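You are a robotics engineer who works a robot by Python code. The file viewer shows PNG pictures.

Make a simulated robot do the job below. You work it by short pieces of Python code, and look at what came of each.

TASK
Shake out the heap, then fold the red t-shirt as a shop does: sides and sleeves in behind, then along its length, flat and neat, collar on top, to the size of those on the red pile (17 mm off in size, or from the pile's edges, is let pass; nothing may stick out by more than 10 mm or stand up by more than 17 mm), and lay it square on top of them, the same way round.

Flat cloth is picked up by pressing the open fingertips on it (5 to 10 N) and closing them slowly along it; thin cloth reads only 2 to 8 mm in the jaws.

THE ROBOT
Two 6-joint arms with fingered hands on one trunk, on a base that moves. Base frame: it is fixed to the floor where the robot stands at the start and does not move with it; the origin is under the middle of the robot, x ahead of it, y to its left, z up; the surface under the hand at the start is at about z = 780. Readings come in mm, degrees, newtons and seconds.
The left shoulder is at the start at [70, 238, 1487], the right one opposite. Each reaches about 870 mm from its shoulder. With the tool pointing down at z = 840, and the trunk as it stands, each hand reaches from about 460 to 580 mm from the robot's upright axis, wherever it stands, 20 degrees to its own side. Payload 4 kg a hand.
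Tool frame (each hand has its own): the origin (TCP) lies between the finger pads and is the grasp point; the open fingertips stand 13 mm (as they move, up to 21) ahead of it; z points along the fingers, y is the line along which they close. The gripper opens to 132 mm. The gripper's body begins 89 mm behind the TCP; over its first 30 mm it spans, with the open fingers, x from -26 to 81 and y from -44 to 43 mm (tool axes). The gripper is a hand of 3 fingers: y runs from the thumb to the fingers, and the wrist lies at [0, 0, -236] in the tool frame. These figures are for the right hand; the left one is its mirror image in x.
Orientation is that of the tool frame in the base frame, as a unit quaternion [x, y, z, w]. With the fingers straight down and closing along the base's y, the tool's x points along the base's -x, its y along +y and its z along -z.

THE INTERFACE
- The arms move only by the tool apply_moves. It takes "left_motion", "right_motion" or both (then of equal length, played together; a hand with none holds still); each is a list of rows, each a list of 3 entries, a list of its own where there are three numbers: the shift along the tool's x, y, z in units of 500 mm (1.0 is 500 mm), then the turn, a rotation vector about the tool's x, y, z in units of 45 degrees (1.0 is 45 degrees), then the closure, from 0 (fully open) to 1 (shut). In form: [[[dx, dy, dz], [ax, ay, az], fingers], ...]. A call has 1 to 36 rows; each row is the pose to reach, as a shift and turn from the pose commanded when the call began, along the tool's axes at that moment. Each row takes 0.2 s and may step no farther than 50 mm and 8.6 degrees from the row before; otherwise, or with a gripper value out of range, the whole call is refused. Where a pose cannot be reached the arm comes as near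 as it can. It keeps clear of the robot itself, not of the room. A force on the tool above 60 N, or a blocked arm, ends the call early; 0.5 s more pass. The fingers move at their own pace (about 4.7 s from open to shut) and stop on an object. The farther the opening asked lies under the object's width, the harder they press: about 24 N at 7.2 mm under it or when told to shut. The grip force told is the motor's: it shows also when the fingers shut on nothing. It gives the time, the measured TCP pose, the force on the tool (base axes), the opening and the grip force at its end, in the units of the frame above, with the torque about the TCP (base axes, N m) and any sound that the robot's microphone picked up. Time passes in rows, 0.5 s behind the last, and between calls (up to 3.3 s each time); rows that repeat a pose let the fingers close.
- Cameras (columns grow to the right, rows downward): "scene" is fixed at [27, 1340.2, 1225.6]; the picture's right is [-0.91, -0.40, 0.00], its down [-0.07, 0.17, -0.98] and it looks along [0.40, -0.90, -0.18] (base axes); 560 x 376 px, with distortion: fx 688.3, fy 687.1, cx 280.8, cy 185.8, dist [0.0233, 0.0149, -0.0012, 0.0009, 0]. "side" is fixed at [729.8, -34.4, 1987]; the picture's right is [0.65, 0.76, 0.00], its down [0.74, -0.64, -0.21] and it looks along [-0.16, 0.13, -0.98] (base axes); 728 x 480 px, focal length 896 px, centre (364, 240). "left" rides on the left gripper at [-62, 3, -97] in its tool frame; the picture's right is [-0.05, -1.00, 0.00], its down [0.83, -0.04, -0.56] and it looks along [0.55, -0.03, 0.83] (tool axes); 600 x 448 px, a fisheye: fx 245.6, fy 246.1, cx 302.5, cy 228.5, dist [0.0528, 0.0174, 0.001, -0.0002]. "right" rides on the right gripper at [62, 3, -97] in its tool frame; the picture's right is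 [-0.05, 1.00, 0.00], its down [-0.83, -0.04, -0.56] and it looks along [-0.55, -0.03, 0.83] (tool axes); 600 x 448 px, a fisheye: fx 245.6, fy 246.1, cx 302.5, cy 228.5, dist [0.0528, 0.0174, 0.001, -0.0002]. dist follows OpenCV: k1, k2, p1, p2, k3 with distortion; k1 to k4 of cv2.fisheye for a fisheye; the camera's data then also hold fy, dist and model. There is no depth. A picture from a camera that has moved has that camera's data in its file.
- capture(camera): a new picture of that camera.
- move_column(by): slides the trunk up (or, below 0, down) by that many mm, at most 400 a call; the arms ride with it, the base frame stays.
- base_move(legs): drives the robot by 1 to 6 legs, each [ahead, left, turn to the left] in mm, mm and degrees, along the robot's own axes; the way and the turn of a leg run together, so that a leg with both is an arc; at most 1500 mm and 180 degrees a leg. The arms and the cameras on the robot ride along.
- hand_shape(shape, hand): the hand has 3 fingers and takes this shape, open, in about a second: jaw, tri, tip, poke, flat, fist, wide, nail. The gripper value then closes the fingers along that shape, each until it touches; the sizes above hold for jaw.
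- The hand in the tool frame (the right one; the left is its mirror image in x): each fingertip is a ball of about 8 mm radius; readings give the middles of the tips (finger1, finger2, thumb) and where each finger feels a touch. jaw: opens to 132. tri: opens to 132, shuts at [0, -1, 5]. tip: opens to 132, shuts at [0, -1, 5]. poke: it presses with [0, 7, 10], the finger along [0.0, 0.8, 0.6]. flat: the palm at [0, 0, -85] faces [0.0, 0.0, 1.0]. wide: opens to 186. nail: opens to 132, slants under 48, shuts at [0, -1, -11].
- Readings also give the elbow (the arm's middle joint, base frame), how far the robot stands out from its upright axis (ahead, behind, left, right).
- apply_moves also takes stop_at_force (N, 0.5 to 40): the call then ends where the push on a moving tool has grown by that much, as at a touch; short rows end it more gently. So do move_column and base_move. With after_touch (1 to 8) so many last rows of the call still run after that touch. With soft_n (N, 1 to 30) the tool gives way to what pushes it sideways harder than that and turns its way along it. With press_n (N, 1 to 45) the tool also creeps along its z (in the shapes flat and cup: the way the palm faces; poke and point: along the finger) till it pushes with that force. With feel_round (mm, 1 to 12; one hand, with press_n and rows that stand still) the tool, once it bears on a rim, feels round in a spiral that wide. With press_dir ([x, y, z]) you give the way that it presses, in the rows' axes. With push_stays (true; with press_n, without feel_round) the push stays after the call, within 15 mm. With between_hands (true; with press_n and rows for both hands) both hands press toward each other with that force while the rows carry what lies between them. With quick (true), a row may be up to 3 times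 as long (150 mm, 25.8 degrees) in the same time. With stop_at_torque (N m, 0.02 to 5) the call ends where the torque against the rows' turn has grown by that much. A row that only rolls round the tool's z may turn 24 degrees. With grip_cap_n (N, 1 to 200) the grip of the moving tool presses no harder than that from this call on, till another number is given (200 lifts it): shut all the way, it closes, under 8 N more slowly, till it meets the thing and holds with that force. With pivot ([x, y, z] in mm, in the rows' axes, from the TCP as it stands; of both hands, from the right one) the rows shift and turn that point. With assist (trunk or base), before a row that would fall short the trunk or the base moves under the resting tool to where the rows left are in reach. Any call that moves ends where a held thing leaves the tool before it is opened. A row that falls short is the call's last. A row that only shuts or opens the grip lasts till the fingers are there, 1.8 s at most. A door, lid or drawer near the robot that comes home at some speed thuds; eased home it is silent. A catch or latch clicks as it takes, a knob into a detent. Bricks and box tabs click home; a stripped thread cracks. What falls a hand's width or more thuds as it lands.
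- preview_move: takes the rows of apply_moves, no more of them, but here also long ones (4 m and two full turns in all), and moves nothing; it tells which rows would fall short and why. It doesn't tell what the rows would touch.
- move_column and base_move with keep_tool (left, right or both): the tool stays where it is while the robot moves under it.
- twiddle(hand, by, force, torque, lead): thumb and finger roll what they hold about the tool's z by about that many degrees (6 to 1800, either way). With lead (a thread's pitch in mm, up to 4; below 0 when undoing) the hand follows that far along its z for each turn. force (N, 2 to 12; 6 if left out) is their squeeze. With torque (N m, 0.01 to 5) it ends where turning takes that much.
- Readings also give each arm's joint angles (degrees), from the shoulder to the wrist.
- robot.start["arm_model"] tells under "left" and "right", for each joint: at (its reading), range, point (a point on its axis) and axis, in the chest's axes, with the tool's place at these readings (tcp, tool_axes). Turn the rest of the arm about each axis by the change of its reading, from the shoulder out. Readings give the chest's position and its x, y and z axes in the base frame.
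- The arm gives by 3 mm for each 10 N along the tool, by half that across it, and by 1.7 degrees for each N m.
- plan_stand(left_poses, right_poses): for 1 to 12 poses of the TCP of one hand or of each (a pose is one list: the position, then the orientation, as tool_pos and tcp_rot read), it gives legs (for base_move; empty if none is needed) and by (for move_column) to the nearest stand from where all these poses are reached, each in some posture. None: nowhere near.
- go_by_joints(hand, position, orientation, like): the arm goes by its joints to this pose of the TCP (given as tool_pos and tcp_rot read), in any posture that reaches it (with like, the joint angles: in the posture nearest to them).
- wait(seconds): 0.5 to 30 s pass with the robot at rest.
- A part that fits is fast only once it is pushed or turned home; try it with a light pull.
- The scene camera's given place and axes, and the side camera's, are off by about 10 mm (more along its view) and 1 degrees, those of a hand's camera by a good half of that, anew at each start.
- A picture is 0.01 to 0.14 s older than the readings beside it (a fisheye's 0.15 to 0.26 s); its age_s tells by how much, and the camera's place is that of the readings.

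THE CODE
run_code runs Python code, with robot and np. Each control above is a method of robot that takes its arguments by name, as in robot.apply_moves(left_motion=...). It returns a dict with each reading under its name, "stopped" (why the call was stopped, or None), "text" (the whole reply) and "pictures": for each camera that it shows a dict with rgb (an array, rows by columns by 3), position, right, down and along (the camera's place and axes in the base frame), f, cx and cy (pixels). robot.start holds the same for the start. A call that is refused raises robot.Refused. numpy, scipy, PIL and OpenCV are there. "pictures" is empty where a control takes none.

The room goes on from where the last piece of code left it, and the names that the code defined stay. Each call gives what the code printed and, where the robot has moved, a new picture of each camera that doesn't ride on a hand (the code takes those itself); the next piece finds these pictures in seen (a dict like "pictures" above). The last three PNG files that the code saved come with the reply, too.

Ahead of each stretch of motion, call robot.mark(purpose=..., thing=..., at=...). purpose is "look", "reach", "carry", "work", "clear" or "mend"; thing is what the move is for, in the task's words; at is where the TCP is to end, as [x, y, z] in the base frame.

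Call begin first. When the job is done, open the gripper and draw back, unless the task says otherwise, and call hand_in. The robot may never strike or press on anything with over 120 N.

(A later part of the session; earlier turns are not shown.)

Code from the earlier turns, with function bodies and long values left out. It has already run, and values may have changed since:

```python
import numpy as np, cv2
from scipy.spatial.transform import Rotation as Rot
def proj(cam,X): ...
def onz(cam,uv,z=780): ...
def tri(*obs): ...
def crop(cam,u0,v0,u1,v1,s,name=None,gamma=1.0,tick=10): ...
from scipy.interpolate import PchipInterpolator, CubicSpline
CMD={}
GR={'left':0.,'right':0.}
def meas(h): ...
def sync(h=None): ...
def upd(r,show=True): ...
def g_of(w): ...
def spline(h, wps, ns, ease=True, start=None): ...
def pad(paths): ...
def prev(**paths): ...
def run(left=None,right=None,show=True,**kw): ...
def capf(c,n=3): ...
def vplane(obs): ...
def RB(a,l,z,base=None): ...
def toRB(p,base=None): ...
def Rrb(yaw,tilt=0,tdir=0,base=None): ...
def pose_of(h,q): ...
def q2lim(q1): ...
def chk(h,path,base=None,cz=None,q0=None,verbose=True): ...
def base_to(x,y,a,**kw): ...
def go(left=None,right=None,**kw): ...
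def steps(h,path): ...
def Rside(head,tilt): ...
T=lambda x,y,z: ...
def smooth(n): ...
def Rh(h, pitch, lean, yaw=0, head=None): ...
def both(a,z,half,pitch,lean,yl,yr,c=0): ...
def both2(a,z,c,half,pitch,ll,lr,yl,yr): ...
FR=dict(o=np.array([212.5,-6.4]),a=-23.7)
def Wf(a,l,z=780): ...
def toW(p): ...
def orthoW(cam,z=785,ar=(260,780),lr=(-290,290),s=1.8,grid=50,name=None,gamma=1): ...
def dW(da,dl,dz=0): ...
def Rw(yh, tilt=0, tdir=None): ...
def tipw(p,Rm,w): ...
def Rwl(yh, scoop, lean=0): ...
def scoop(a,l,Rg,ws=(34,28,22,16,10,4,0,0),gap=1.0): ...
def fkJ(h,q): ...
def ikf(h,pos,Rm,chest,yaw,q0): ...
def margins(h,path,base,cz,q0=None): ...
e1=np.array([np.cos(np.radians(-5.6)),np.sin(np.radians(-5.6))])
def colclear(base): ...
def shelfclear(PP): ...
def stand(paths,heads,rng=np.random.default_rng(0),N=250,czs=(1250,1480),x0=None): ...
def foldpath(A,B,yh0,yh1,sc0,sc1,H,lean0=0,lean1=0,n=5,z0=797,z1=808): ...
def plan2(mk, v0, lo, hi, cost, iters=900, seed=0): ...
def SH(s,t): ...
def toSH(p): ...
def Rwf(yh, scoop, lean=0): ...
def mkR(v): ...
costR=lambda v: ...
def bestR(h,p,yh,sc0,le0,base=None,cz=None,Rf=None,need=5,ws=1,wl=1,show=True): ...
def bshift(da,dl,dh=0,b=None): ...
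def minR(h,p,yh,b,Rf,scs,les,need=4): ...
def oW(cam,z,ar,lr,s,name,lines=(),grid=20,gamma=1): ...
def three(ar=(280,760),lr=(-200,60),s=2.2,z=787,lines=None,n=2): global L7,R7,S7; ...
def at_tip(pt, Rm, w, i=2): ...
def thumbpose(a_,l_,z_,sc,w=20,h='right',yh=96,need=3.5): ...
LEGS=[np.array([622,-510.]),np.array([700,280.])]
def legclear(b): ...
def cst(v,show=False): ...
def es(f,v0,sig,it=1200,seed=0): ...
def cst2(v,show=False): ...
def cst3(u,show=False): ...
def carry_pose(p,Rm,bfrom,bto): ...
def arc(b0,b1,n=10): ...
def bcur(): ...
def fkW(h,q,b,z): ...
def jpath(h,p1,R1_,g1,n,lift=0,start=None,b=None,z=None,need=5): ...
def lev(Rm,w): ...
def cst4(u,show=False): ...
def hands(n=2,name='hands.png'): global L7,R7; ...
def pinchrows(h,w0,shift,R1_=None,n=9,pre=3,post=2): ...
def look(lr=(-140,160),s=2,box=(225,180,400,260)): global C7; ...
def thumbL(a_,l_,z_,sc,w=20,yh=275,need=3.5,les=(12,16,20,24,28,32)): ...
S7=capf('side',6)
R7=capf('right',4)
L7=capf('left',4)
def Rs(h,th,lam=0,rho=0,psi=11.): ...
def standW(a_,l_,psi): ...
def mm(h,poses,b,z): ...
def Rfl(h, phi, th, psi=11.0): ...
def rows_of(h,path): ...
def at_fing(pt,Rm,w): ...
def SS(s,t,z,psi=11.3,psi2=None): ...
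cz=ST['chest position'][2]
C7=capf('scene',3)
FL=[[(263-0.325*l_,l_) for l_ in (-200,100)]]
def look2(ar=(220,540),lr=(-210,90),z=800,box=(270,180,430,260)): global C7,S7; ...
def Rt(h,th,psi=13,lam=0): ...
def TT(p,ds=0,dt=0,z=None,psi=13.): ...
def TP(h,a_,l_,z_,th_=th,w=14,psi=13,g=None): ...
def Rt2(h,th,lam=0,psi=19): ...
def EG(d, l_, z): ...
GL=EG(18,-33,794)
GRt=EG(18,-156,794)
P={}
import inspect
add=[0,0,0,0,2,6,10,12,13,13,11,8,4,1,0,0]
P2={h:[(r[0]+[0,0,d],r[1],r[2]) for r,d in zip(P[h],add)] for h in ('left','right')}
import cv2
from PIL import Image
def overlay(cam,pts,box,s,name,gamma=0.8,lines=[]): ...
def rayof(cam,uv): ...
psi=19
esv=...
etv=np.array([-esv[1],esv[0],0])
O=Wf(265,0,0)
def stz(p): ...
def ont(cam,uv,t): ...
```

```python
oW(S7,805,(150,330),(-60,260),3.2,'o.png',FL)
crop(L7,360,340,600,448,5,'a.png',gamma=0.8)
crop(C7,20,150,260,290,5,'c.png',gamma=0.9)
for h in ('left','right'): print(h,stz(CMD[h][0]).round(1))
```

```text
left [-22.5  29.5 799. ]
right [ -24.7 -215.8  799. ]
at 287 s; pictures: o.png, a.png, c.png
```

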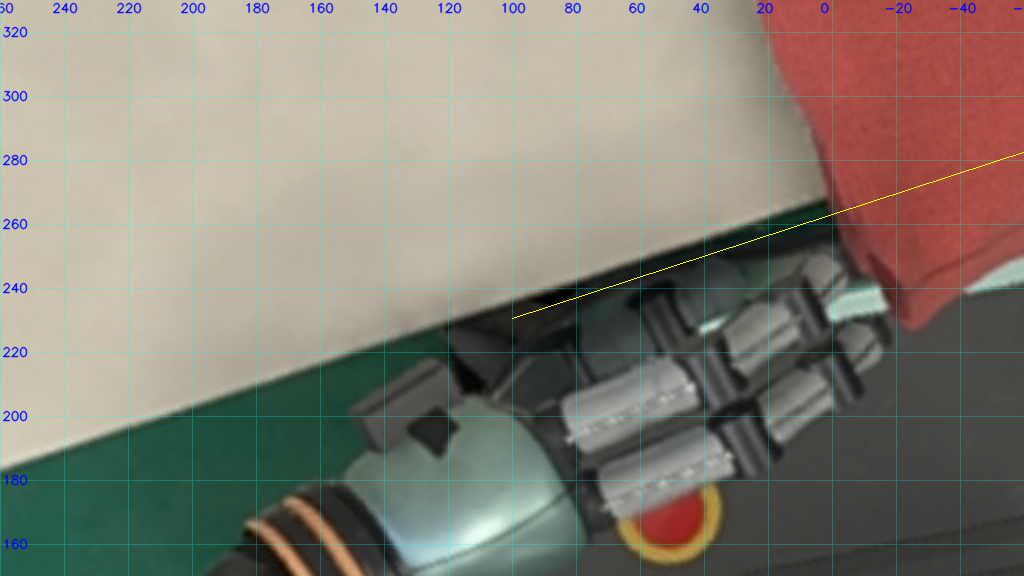

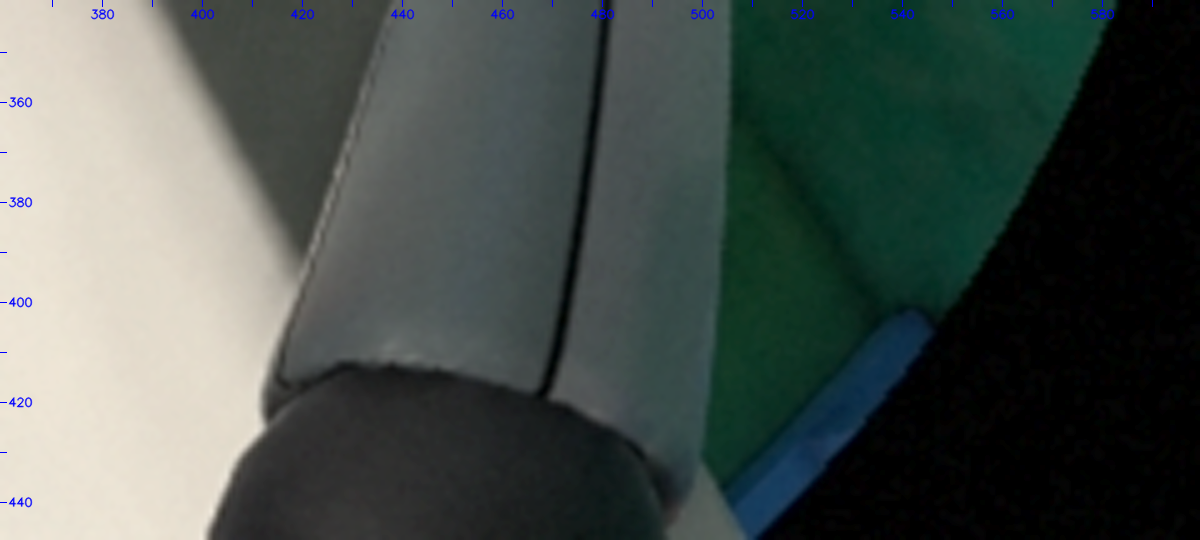

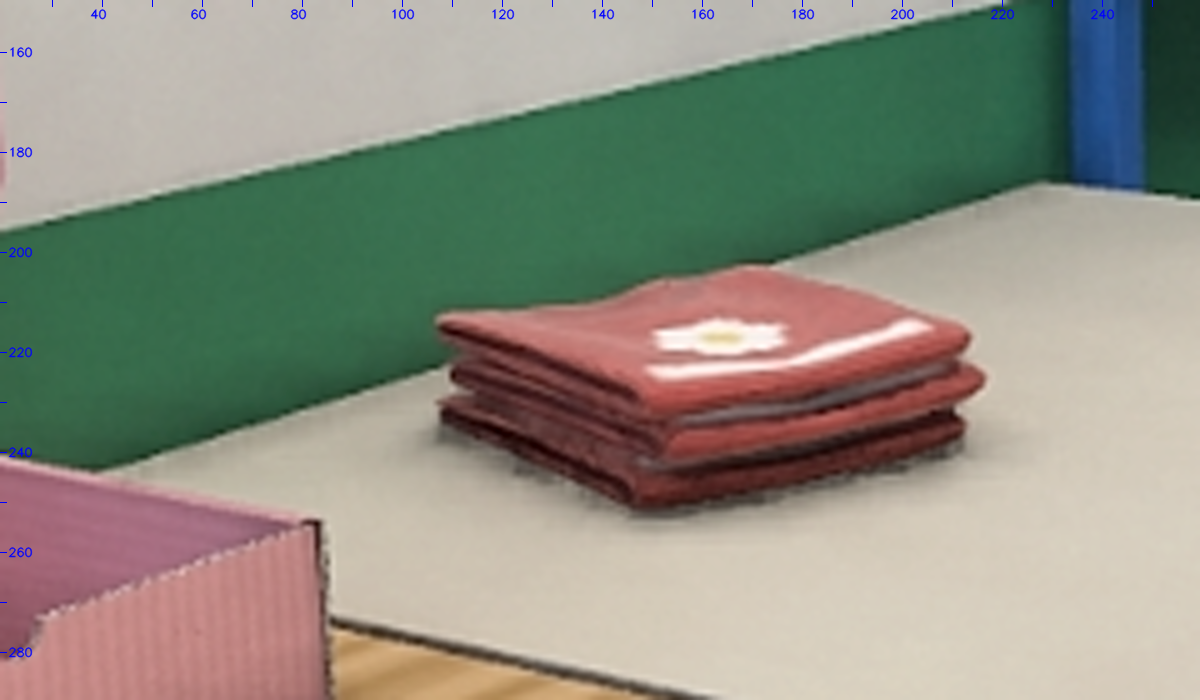

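```python
def STZ(s,t,z): return O+s*esv+t*etv+np.array([0,0,z])
def by_thumb(p,Rm,w): return np.array(p)-Rm@np.array([0,-w/2-9,3.6])
def thumb_of(p,Rm,w): return tipw(p,Rm,w)[2]
PG={}
for h,sg,tg,th0 in(('left',1,-31,70),('right',-1,-149,76)):
    w0=132*(1-GR[h]); t0=stz(thumb_of(*CMD[h],w0)); print(h,t0.round(1))
    # row index: thumb s,t,z, opening, tilt
    K=np.array([[0,t0[0],t0[1],t0[2],w0,th0],
       [3,-19,t0[1]-sg*10,737,86,th0],
       [7,-15,tg+sg*8,734,90,th0],
       [9,-14.5,tg+sg*3,742,86,th0+1],
       [11,-15,tg+sg*1,754,76,th0+3],
       [14,-19,tg,770,60,80],
       [17,-21,tg,777,43,83],
       [24,-21,tg,781,4,83],
       [27,-21,tg,781,0,83]],float)
    V=PchipInterpolator(K[:,0],K[:,1:])(np.arange(1,28))
    path=[]
    for s,t,z,w,th in V:
        Rm=Rt2(h,th,9); path.append((by_thumb(STZ(s,t,z),Rm,max(w,5)),Rm,g_of(w) if w>0.5 else 1.0))
    PG[h]=path
    m,PP,Q=margins(h,path,bcur(),cz); print(m.round(0)); print(Q[-1].round(0), [stz(p).round(0) for p in PP[-1]])
    print('palm',[stz(p+Rm@np.array([0,0,-100])).round(0) for p,Rm,g in path[::4]])
prev(**PG)
```

```text
left [-21.9  41.2 756.4]
[41. 41. 42. 42. 42. 42. 37. 36. 36. 37. 38. 41. 43. 44. 43. 43. 43. 43.
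 43. 43. 43. 43. 43. 43. 43. 43. 43.]
[ -17.    6.    0.   91.   94.  -72. -106.] [array([-300.,  128., 1250.]), array([-291.,  197., 1250.]), array([-352.,  238.,  936.]), array([-263.,  230.,  880.]), array([-59., 203., 821.]), array([-50., 149., 815.])]
palm [array([-37., 120., 827.]), array([-33.,  81., 820.]), array([-31.,  52., 824.]), array([-34.,  60., 828.]), array([-37.,  67., 820.]), array([-37.,  68., 810.]), array([-37.,  69., 805.])]
right [ -24.2 -223.   755.4]
[27. 27. 27. 27. 28. 28. 28. 28. 28. 28. 28. 28. 28. 28. 28. 27. 27. 27.
 27. 27. 27. 27. 27. 27. 27. 27. 27.]
[  -4.   10.    0.   79.   93.  -88. -106.] [array([-342., -206., 1249.]), array([-351., -275., 1249.]), array([-351., -330.,  932.]), array([-263., -349.,  877.]), array([ -59., -383.,  821.]), array([ -50., -329.,  815.])]
palm [array([ -38., -309.,  818.]), array([ -33., -271.,  811.]), array([ -31., -240.,  816.]), array([ -34., -242.,  825.]), array([ -37., -247.,  820.]), array([ -37., -248.,  810.]), array([ -37., -249.,  805.])]
left 27 max step (17.3, 2.8)
right 27 max step (17.9, 1.3)
every row is in reach
left fingertips at the last pose, as now bent (base frame): [[419.0, -151.0, 834.0], [443.0, -150.0, 834.0], [432.0, -139.0, 748.0]]
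right fingertips at the last pose, as now bent (base frame): [[412.0, -248.0, 834.0], [436.0, -253.0, 834.0], [422.0, -263.0, 748.0]]
at 287 s; pictures: scene, side
```

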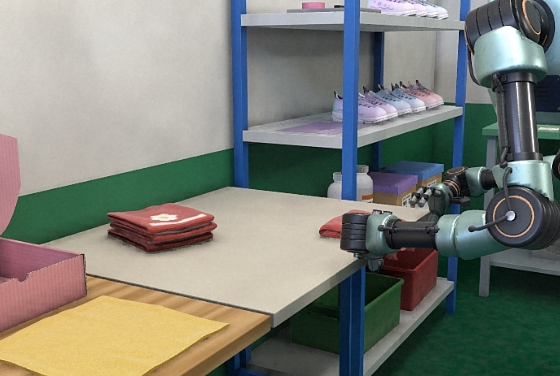

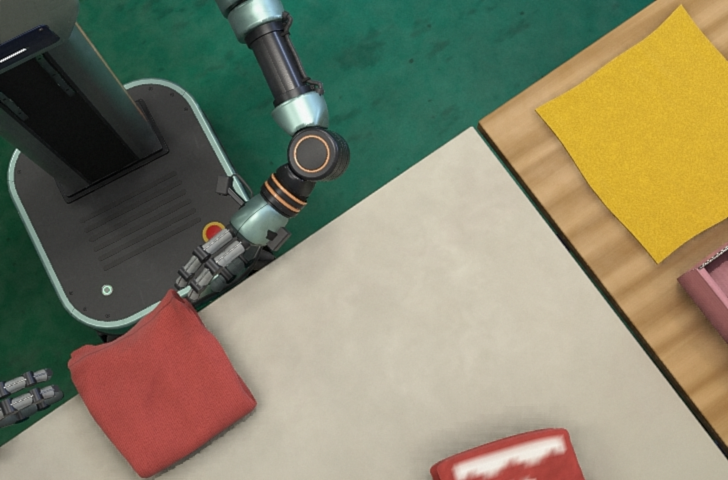

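```python
PG={}
for h,sg,tg,th0,ds in(('left',1,-31,70,-1.5),('right',-1,-149,76,-4.5)):
    w0=132*(1-GR[h]); t0=stz(thumb_of(*CMD[h],w0))
    K=np.array([[0,t0[0],t0[1],t0[2],w0,th0],
       [3,-20+ds,t0[1]-sg*10,737,86,th0],
       [7,-15+ds,tg+sg*7,734,90,th0],
       [8,-14.8+ds,tg+sg*4,735,90,th0],
       [11,-15+ds,tg+sg*1,752,76,th0+3],
       [14,-18.5+ds,tg,770,60,80],
       [17,-20+ds,tg,777,43,83],
       [24,-20+ds,tg,781,4,83],
       [27,-20+ds,tg,781,0,83]],float)
    V=PchipInterpolator(K[:,0],K[:,1:])(np.arange(1,28))
    path=[]
    for s,t,z,w,th in V:
        Rm=Rt2(h,th,9); path.append((by_thumb(STZ(s,t,z),Rm,max(w,5)),Rm,g_of(w) if w>0.5 else 1.0))
    PG[h]=path
robot.mark(purpose='reach',thing='red t-shirt, collar-end corners',at=[float(v) for v in PG['right'][-1][0]])
r=go(left=PG['left'][:8],right=PG['right'][:8])
look2()
```

```text
t 288.4 stopped: None base [66.7, -110.9, -12.0] chest [67.6, -111.4, 1248.8]
  left [434.4, -154.3, 786.6] F [-2.3, 0.5, -0.7] w 89.3 gf 0.1 q [-19, 2, 0, 102, 73, -72, -94]
  right [423.7, -254.1, 788.1] F [-1.4, 0.3, 0.6] w 90.0 gf 0.0 q [-6, 9, 0, 86, 86, -86, -102]
at 289 s; pictures: scene, side, o.png, hands.png, c.png
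```

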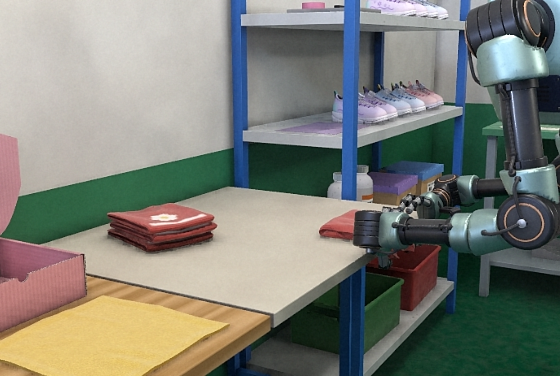

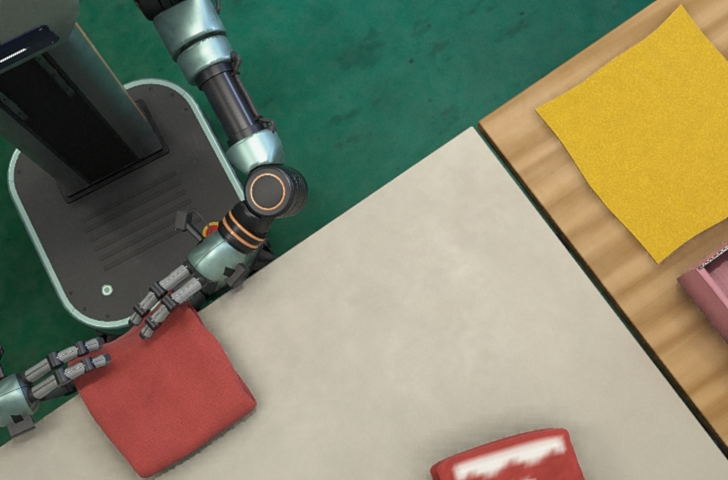

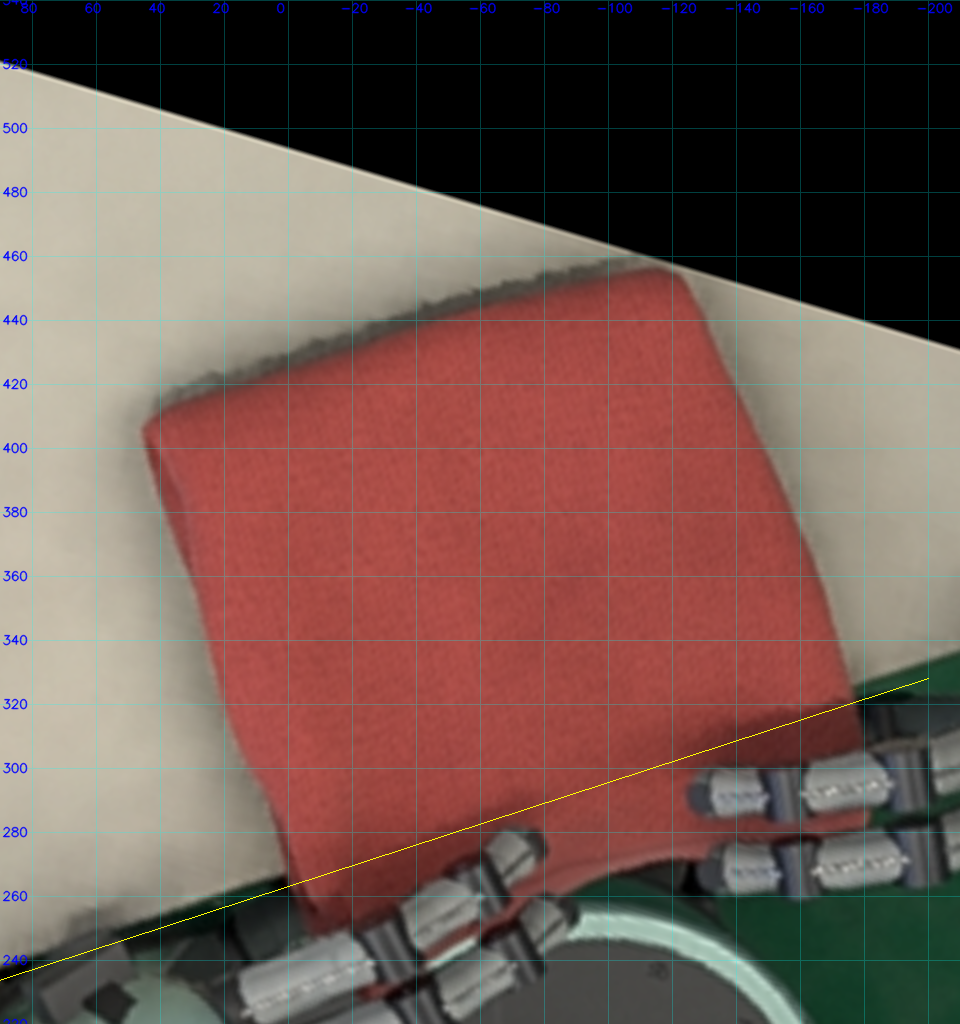

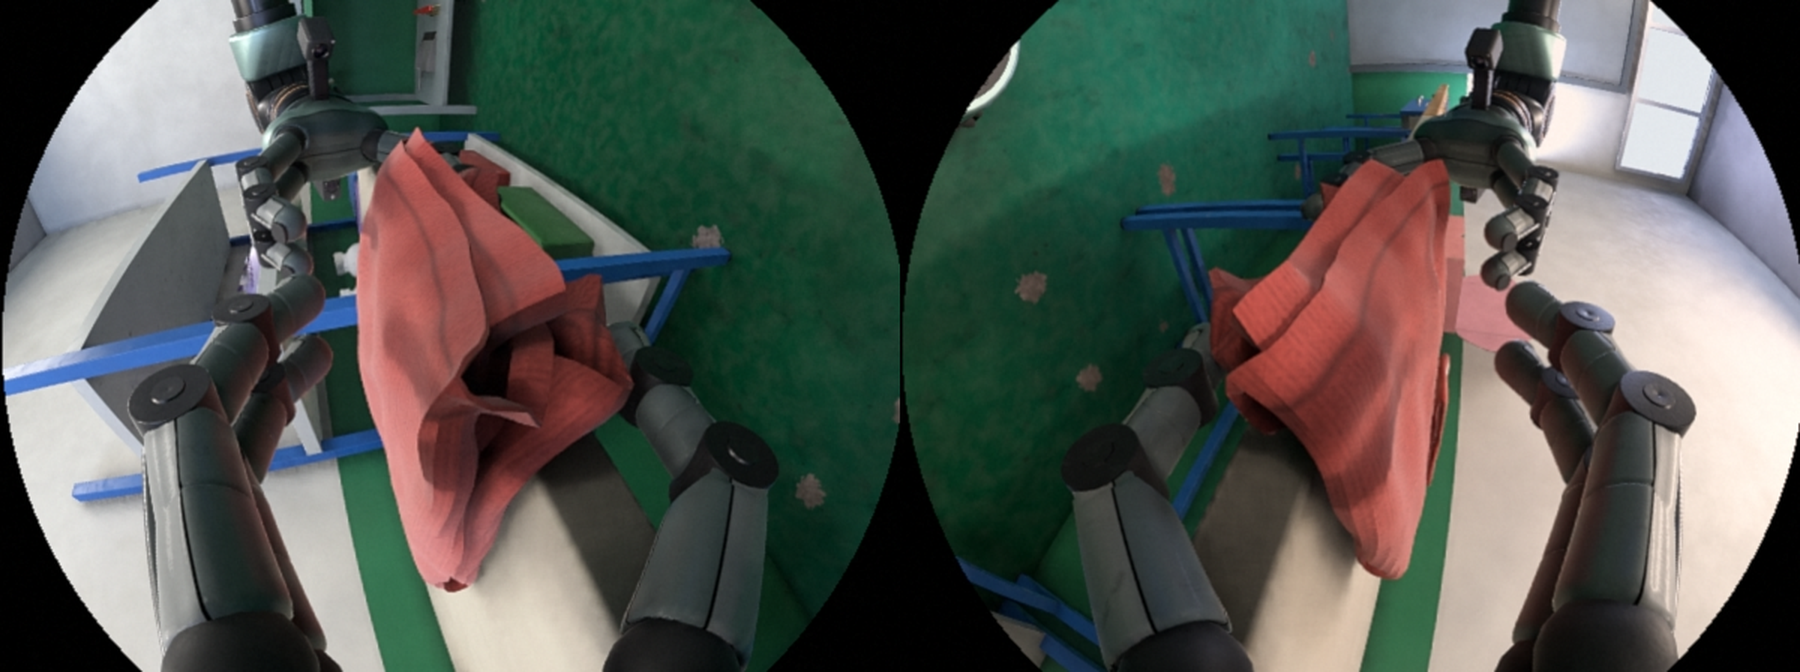

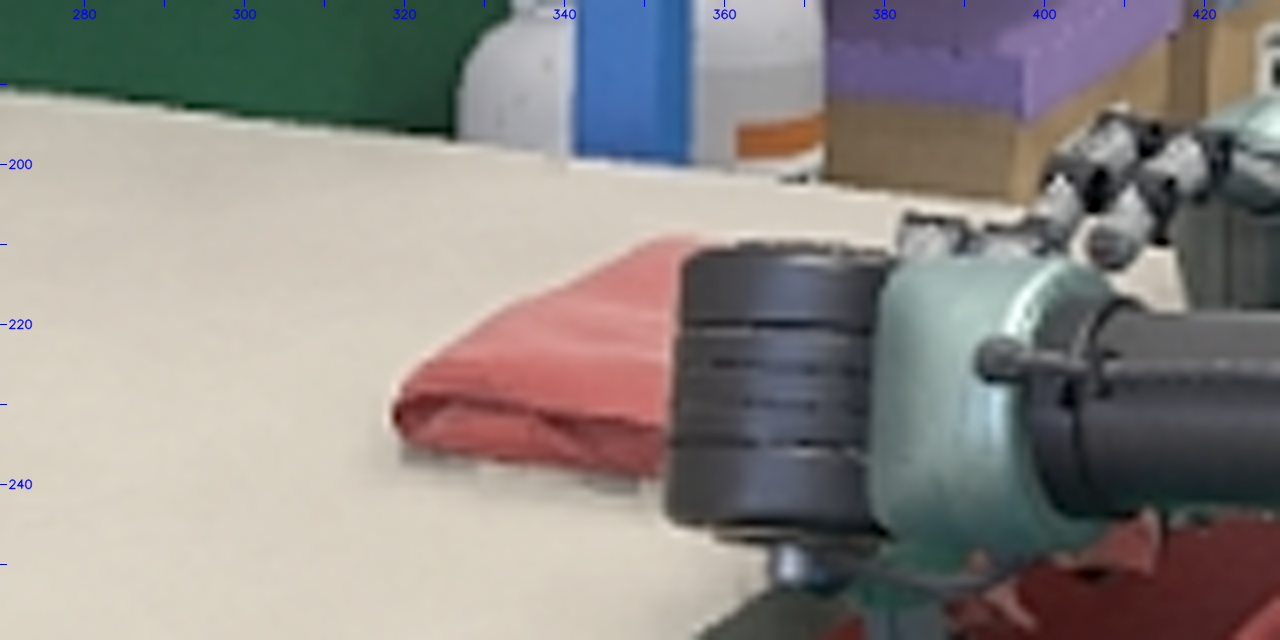

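```python
L8,R8=L7,R7
overlay(L8,[(p,(0,255,255),8) for p in tipw(*PG['left'][-1][:2],6)],(220,150,460,410),4,'left.png',gamma=0.7)
overlay(R8,[(p,(0,255,255),8) for p in tipw(*PG['right'][-1][:2],6)],(170,130,410,400),4,'right.png',gamma=0.7)
print(stz(L8['position']),stz(R8['position']))
```

```text
[-93.68716624  32.51504017 822.34707378] [-100.7744334  -226.58704446  808.1169208 ]
at 289 s; pictures: left.png, right.png
```

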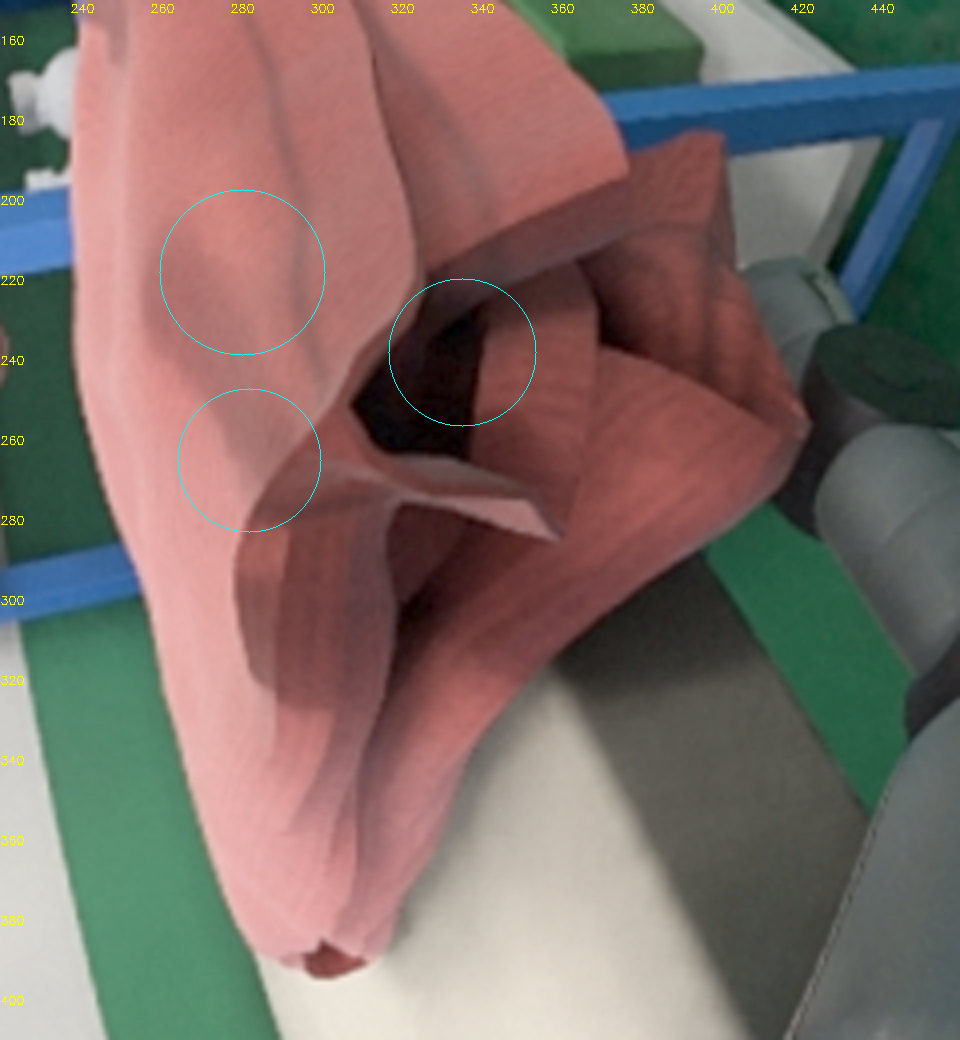

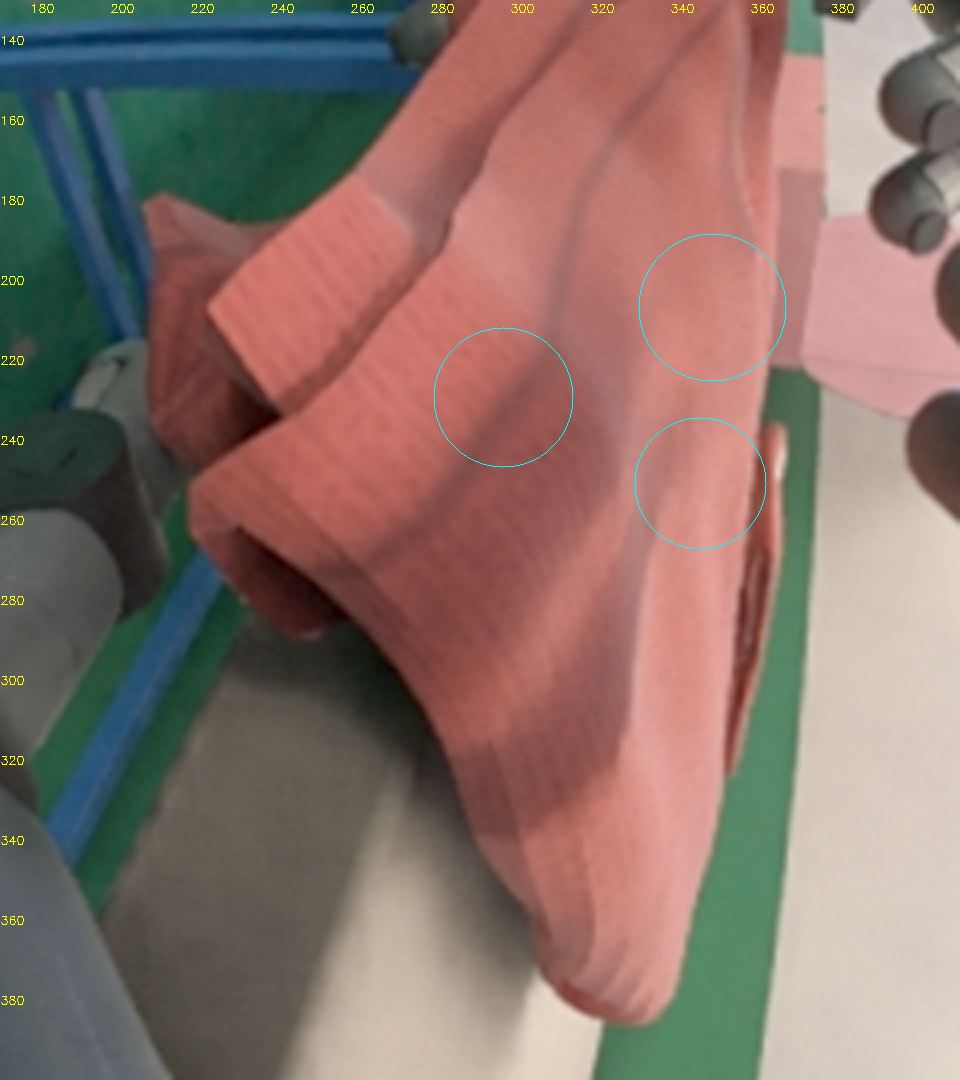

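```python
r=go(left=PG['left'][8:],right=PG['right'][8:])
look2()
```

```text
t 293.0 stopped: None base [66.7, -110.9, -12.0] chest [67.7, -111.3, 1248.8]
  left [430.4, -140.8, 792.0] F [-1.9, 0.0, -0.9] w 9.6 gf 24.0 q [-18, 6, 0, 92, 93, -72, -106]
  right [417.6, -261.0, 792.0] F [-1.4, 0.7, 1.0] w 7.9 gf 23.8 q [-6, 10, 0, 80, 94, -88, -106]
at 293 s; pictures: scene, side, o.png, hands.png, c.png
```

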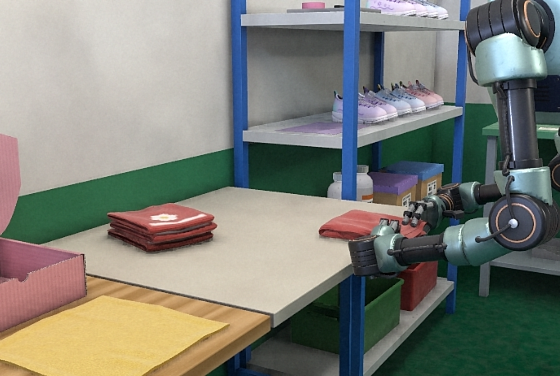

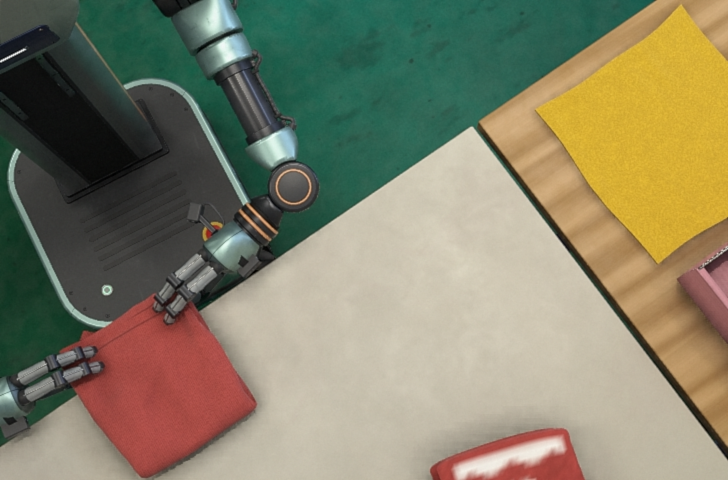

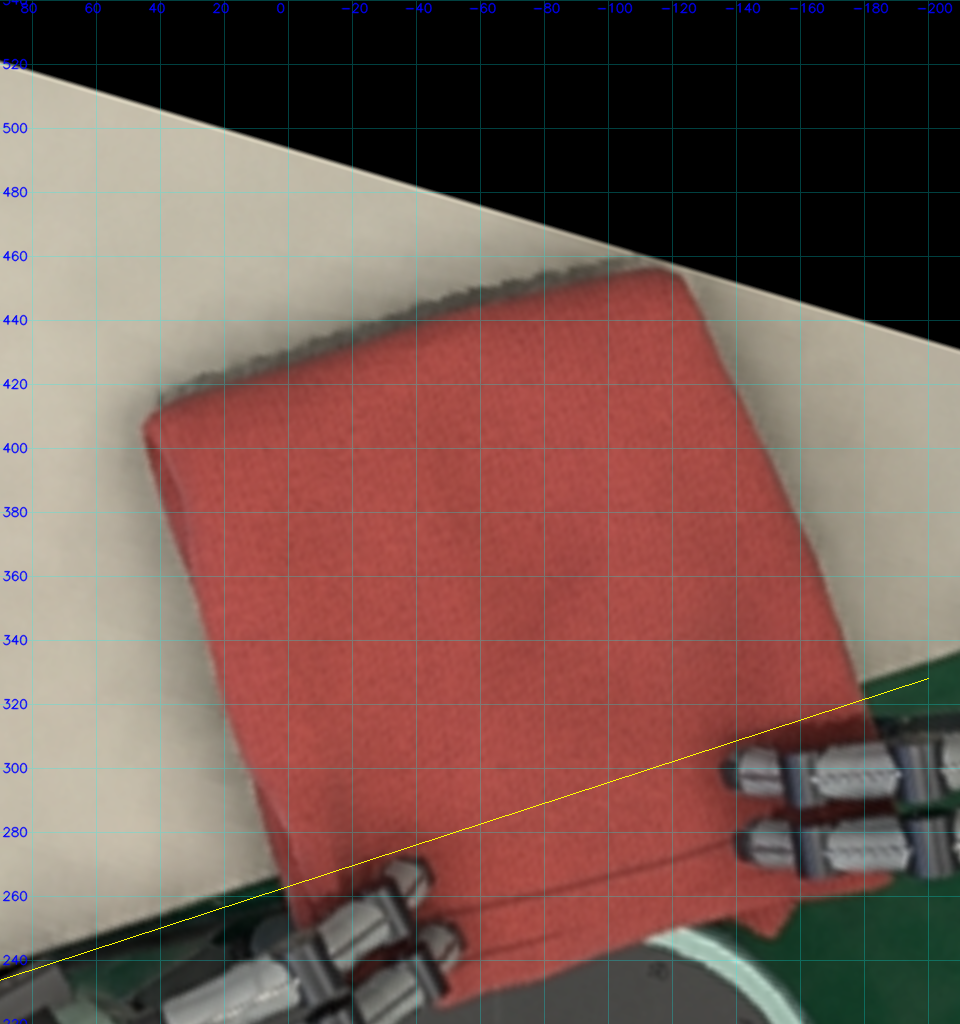

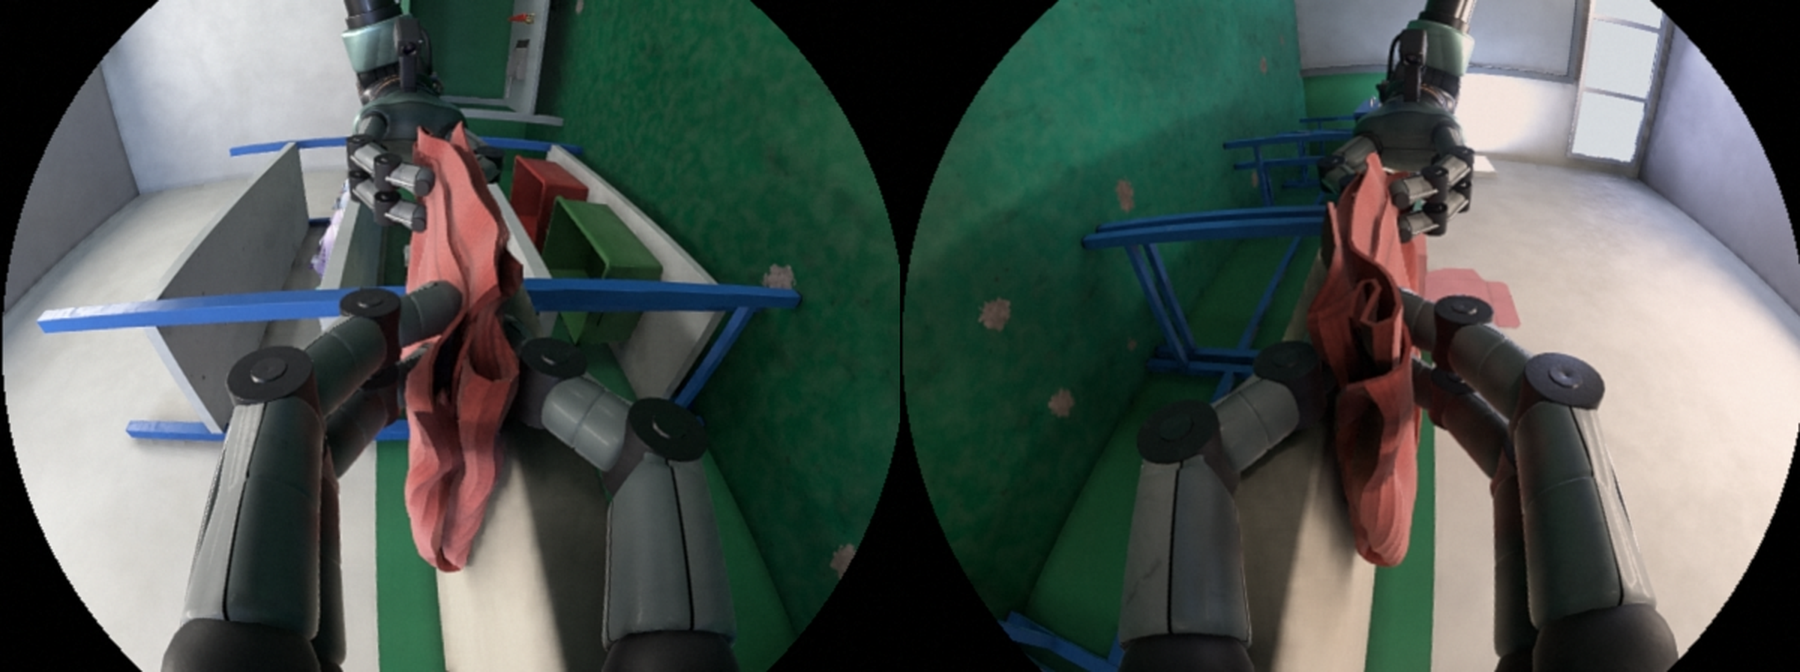

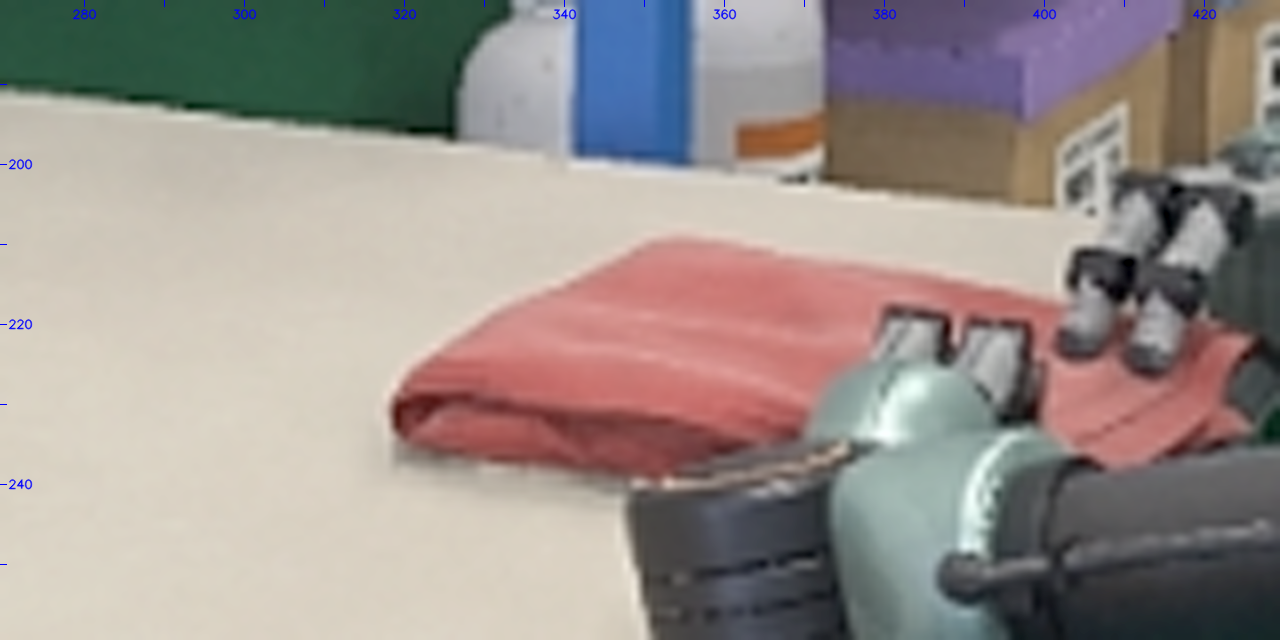

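```python
def Rg(h,phi,th,lam,psi):
    a=np.radians(psi+FR['a']); et=np.array([-np.sin(a),np.cos(a),0])
    return Rot.from_rotvec(-et*np.radians(phi)).as_matrix()@Rs(h,th,lam,0,psi)
for h in ('left','right'):
    print(h,stz(CMD[h][0]).round(1),np.degrees(Rot.from_matrix(Rg(h,180,97,-9,19).T@CMD[h][1]).magnitude()))
# far edge of the table from scene camera and initial hand pictures
for uv in [(40,243),(70,234),(100,225),(180,200),(225,187)]:
    p=onz(C7,uv,780); print(uv,p.round(0),round(p[:2]@e1))
print(LEGS)
```

```text
left [-22.1 -28.9 792.8] 2.684246993362242e-14
right [ -25.1 -151.1  792.8] 2.639234806925461e-14
(40, 243) [1172.  181.  780.] 1148
(70, 234) [1161.   92.  780.] 1147
(100, 225) [1150.   -5.  780.] 1145
(180, 200) [1120. -333.  780.] 1148
(225, 187) [1091. -552.  780.] 1140
(f, v0, sig, it=1200, seed=0)
[array([ 622., -510.]), array([700., 280.])]
at 293 s; pictures: none, as the robot has not moved
```

```python
for uv in [(147,251),(212,238),(108,236)]:
    p=onz(C7,uv,782); print(uv,toW(p).round(0))
PSI=-1.; LC=332.; HALF=61.
def PW(a_,dl,z):  # point in the pile's frame (a along its axis, dl from its centre line)
    return Wf(a_-np.sin(np.radians(PSI))*dl,LC+np.sin(np.radians(PSI))*(a_-650)+dl,z)
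def layposes(h,lamf=-2,phif=28,thf=50):
    sg=1 if h=='left' else -1
    return [(PW(545,sg*HALF,1050),Rg(h,85,62,-9,PSI)),(PW(560,sg*HALF,1005),Rg(h,80,60,-9,PSI)),(PW(630,sg*HALF,955),Rg(h,58,55,-7,PSI)),
            (PW(690,sg*HALF,895),Rg(h,36,50,-4,PSI)),(PW(715,sg*HALF,868),Rg(h,phif,thf,lamf,PSI)),(PW(715,sg*(HALF+55),872),Rg(h,phif,thf,lamf,PSI)),(PW(700,sg*(HALF+65),930),Rg(h,phif,thf-10,lamf,PSI))]
def cost(v,show=False):
    b=np.array(v[:3]); ms=[mm(h,layposes(h),b,v[3]) for h in('left','right')]
    m=min(x[0].min() for x in ms)
    if show:
        for x in ms: print(x[0].round(0)); print(x[2].round(0)); print('u max',(x[1][:,:,:2]@e1).max().round(0),'elbow z',x[1][:,2,2].round(0))
        print('leg',legclear(b),'col',colclear(b))
    return -min(m,25)+max(0,60-legclear(b))+max(0,45-colclear(b))+0.01*np.hypot(*(b[:2]-bcur()[:2]))+0.01*abs(v[3]-cz)
import time; t0=time.time()
v=es(cost,[400,20,-15,1300],[30,30,5,30],it=400); print(v.round(1),time.time()-t0); print(cost(v,True))
```

```text
(147, 251) [574. 412.]
(212, 238) [561. 244.]
(108, 236) [744. 416.]
[ 324.9  139.5  -19.4 1361.5] 9.175420045852661
[ 47.  45.  40. -14. -25. -38.  10.]
[[  3.  28.   0.  94. 103. -68.  17.]
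 [  6.  24.   0.  86.  98. -70.  17.]
 [ 22.  16.   0.  66.  81. -75.  33.]
 [ 52.  10.   0.  11.  68. -70.  29.]
 [ 41.   9.   0.  34.  62. -72.  48.]
 [ 41.  13.   0.  34.  65. -75.  46.]
 [ 47.  14.   0.  32.  57. -77.  52.]]
u max 1003.0 elbow z [1083. 1074. 1088. 1194. 1198. 1203. 1175.]
[-40. -32. -17.   6. -12.   5.  13.]
[[ -6. -23.   0. 108.  50. -68.  21.]
 [ -4. -20.   0. 100.  51. -62.  23.]
 [ 12. -15.   0.  81.  45. -60.  47.]
 [ 31. -11.   0.  48.  45. -55.  61.]
 [ 47. -10.   0.  17.  56. -47.  54.]
 [ 43.  -5.   0.  27.  56. -55.  55.]
 [ 29.  -9.   0.  65.  31. -68.  82.]]
u max 876.0 elbow z [1066. 1060. 1065. 1109. 1200. 1148. 1100.]
leg 54.94737567859869 col 151.47093896646305
50.201780089887066
at 293 s; pictures: none, as the robot has not moved
```

```python
res=[]; t0=time.time()
for hd in (0,-6,-12,-18,-24,-30,-36):
  for x in range(330,500,20):
    for y in range(-60,200,25):
        b=np.array([x,y,hd],float)
        if legclear(b)<55 or colclear(b)<40: continue
        for z in (1250,1330):
            ml=mm('left',[layposes('left')[i] for i in(0,4)],b,z)[0].min()
            if ml<-15: continue
            mr=mm('right',[layposes('right')[i] for i in(0,4)],b,z)[0].min()
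            res.append((min(ml,mr),ml,mr,x,y,hd,z,legclear(b),colclear(b)))
res.sort(reverse=True); print(time.time()-t0)
for r_ in res[:20]: print(np.round(r_,0))
```

```text
4.070385456085205
[ -85.  -12.  -85.  330.  115.  -24. 1330.   65.  134.]
[ -86.    8.  -86.  330.  140.  -30. 1330.   61.  123.]
[ -91.  -12.  -91.  350.   90.  -18. 1330.   56.  125.]
[ -93.    8.  -93.  330.  115.  -18. 1250.   59.  147.]
[ -94.  -11.  -94.  330.   90.  -12. 1250.   71.  158.]
[-104.    3. -104.  330.  115.  -30. 1330.   78.  120.]
[-110.  -11. -110.  350.  115.  -30. 1330.   64.  101.]
[-112.   10. -112.  350.   90.  -24. 1330.   67.  111.]
[-115.  -11. -115.  350.   65.  -18. 1330.   73.  122.]
[-120.   23. -120.  330.  115.  -24. 1250.   65.  134.]
[-124.   10. -124.  330.   90.  -18. 1250.   72.  145.]
[-125.   10. -125.  370.   65.  -18. 1330.   60.  103.]
[-130.  -12. -130.  330.   65.  -12. 1250.   82.  156.]
[-131.  -12. -131.  370.   40.  -12. 1330.   68.  114.]
[-136.   11. -136.  350.   65.  -24. 1330.   87.  109.]
[-139.   23. -139.  350.   90.  -18. 1250.   56.  125.]
[-141.  -12. -141.  350.   40.  -18. 1330.   92.  120.]
[-145.    9. -145.  390.   40.  -12. 1330.   55.   94.]
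[-147.    2. -147.  370.   65.  -24. 1330.   76.   89.]
[-150.    9. -150.  350.   65.  -12. 1250.   66.  136.]
at 293 s; pictures: none, as the robot has not moved
```

```python
res=[]; t0=time.time()
def bestm(h,b,z,a_,zz,opts,dl=HALF):
    sg=1 if h=='left' else -1; out=[]
    for o_ in opts:
        out.append((mm(h,[(PW(a_,sg*dl,zz),Rg(h,*o_,PSI))],b,z)[0][0],o_))
    return max(out)
for hd in (12,6,0,-6,-12):
  for x in range(330,480,20):
    for y in range(-80,120,20):
        b=np.array([x,y,hd],float)
        if legclear(b)<50 or colclear(b)<40: continue
        if legclear(b+[20,0,0])>=50 and colclear(b+[20,0,0])>=40: continue
        for z in (1180,1250):
            ml=bestm('left',b,z,715,868,[(28,50,-2),(35,45,0)])
            mr=bestm('right',b,z,715,868,[(28,50,-2),(25,62,-5),(20,70,-9)])
            mh=bestm('right',b,z,560,1005,[(80,60,-9),(80,80,-9),(80,95,-9)])
            res.append((min(ml[0],mr[0],mh[0]),ml[0],mr[0],mh[0],x,y,hd,z,legclear(b),colclear(b),ml[1],mr[1],mh[1]))
res.sort(reverse=True); print(time.time()-t0)
for r_ in res[:25]: print(np.round(r_[:10],0),r_[10:])
crop(C7,400,0,560,376,3,'c.png',gamma=0.7)
```

```text
1.7755041122436523
[  29.   29.   38.   30.  350.  100.   -6. 1180.   55.  153.] ((35, 45, 0), (25, 62, -5), (80, 95, -9))
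[  28.   28.   38.   29.  350.   80.   -6. 1180.   61.  151.] ((35, 45, 0), (25, 62, -5), (80, 95, -9))
[  21.   27.   42.   21.  370.  100.    0. 1180.   50.  121.] ((35, 45, 0), (25, 62, -5), (80, 95, -9))
[  20.   28.   42.   20.  370.   80.    0. 1180.   52.  119.] ((35, 45, 0), (25, 62, -5), (80, 95, -9))
[  20.   26.   41.   20.  370.   60.    0. 1180.   58.  117.] ((35, 45, 0), (25, 62, -5), (80, 95, -9))
[  20.   25.   41.   20.  370.   40.    0. 1180.   65.  115.] ((35, 45, 0), (25, 62, -5), (80, 95, -9))
[  17.   28.   39.   17.  370.   60.   -6. 1250.   51.  129.] ((35, 45, 0), (20, 70, -9), (80, 95, -9))
[  16.   24.   48.   16.  410.    0.    6. 1250.   59.   58.] ((35, 45, 0), (20, 70, -9), (80, 95, -9))
[  16.   16.   39.   30.  350.   80.   -6. 1250.   61.  151.] ((35, 45, 0), (25, 62, -5), (80, 95, -9))
[  16.   26.   42.   16.  390.   20.    0. 1250.   59.   93.] ((35, 45, 0), (20, 70, -9), (80, 95, -9))
[  14.   25.   34.   14.  370.   60.   -6. 1180.   51.  129.] ((35, 45, 0), (20, 70, -9), (80, 95, -9))
[  14.   14.   44.   34.  350.  100.   -6. 1250.   55.  153.] ((35, 45, 0), (25, 62, -5), (80, 95, -9))
[  14.   14.   43.   27.  370.   40.    0. 1250.   65.  115.] ((35, 45, 0), (20, 70, -9), (80, 95, -9))
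[  13.   30.   31.   13.  330.  100.  -12. 1180.   67.  159.] ((35, 45, 0), (25, 62, -5), (80, 95, -9))
[  13.   13.   47.   27.  370.   60.    0. 1250.   58.  117.] ((35, 45, 0), (25, 62, -5), (80, 95, -9))
[  13.   22.   38.   13.  390.   20.    0. 1180.   59.   93.] ((35, 45, 0), (20, 70, -9), (80, 95, -9))
[  12.   17.   32.   12.  330.  100.  -12. 1250.   67.  159.] ((35, 45, 0), (25, 62, -5), (80, 95, -9))
[  12.   12.   47.   28.  370.   80.    0. 1250.   52.  119.] ((35, 45, 0), (25, 62, -5), (80, 95, -9))
[  12.   21.   46.   12.  390.   60.    6. 1180.   52.   84.] ((35, 45, 0), (20, 70, -9), (80, 95, -9))
[  11.   11.   45.   16.  370.   80.    6. 1180.   69.  106.] ((35, 45, 0), (20, 70, -9), (80, 95, -9))
[  11.   25.   45.   11.  390.   40.    6. 1180.   57.   82.] ((35, 45, 0), (20, 70, -9), (80, 95, -9))
[  11.   24.   44.   11.  390.   20.    6. 1180.   65.   80.] ((35, 45, 0), (20, 70, -9), (80, 95, -9))
[  10.   10.   48.   19.  390.   20.    6. 1250.   65.   80.] ((35, 45, 0), (20, 70, -9), (80, 95, -9))
[  10.   10.   48.   28.  370.  100.    0. 1250.   50.  121.] ((35, 45, 0), (28, 50, -2), (80, 95, -9))
[  10.   10.   48.   19.  390.   40.    6. 1250.   57.   82.] ((35, 45, 0), (20, 70, -9), (80, 95, -9))
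at 293 s; pictures: c.png
```

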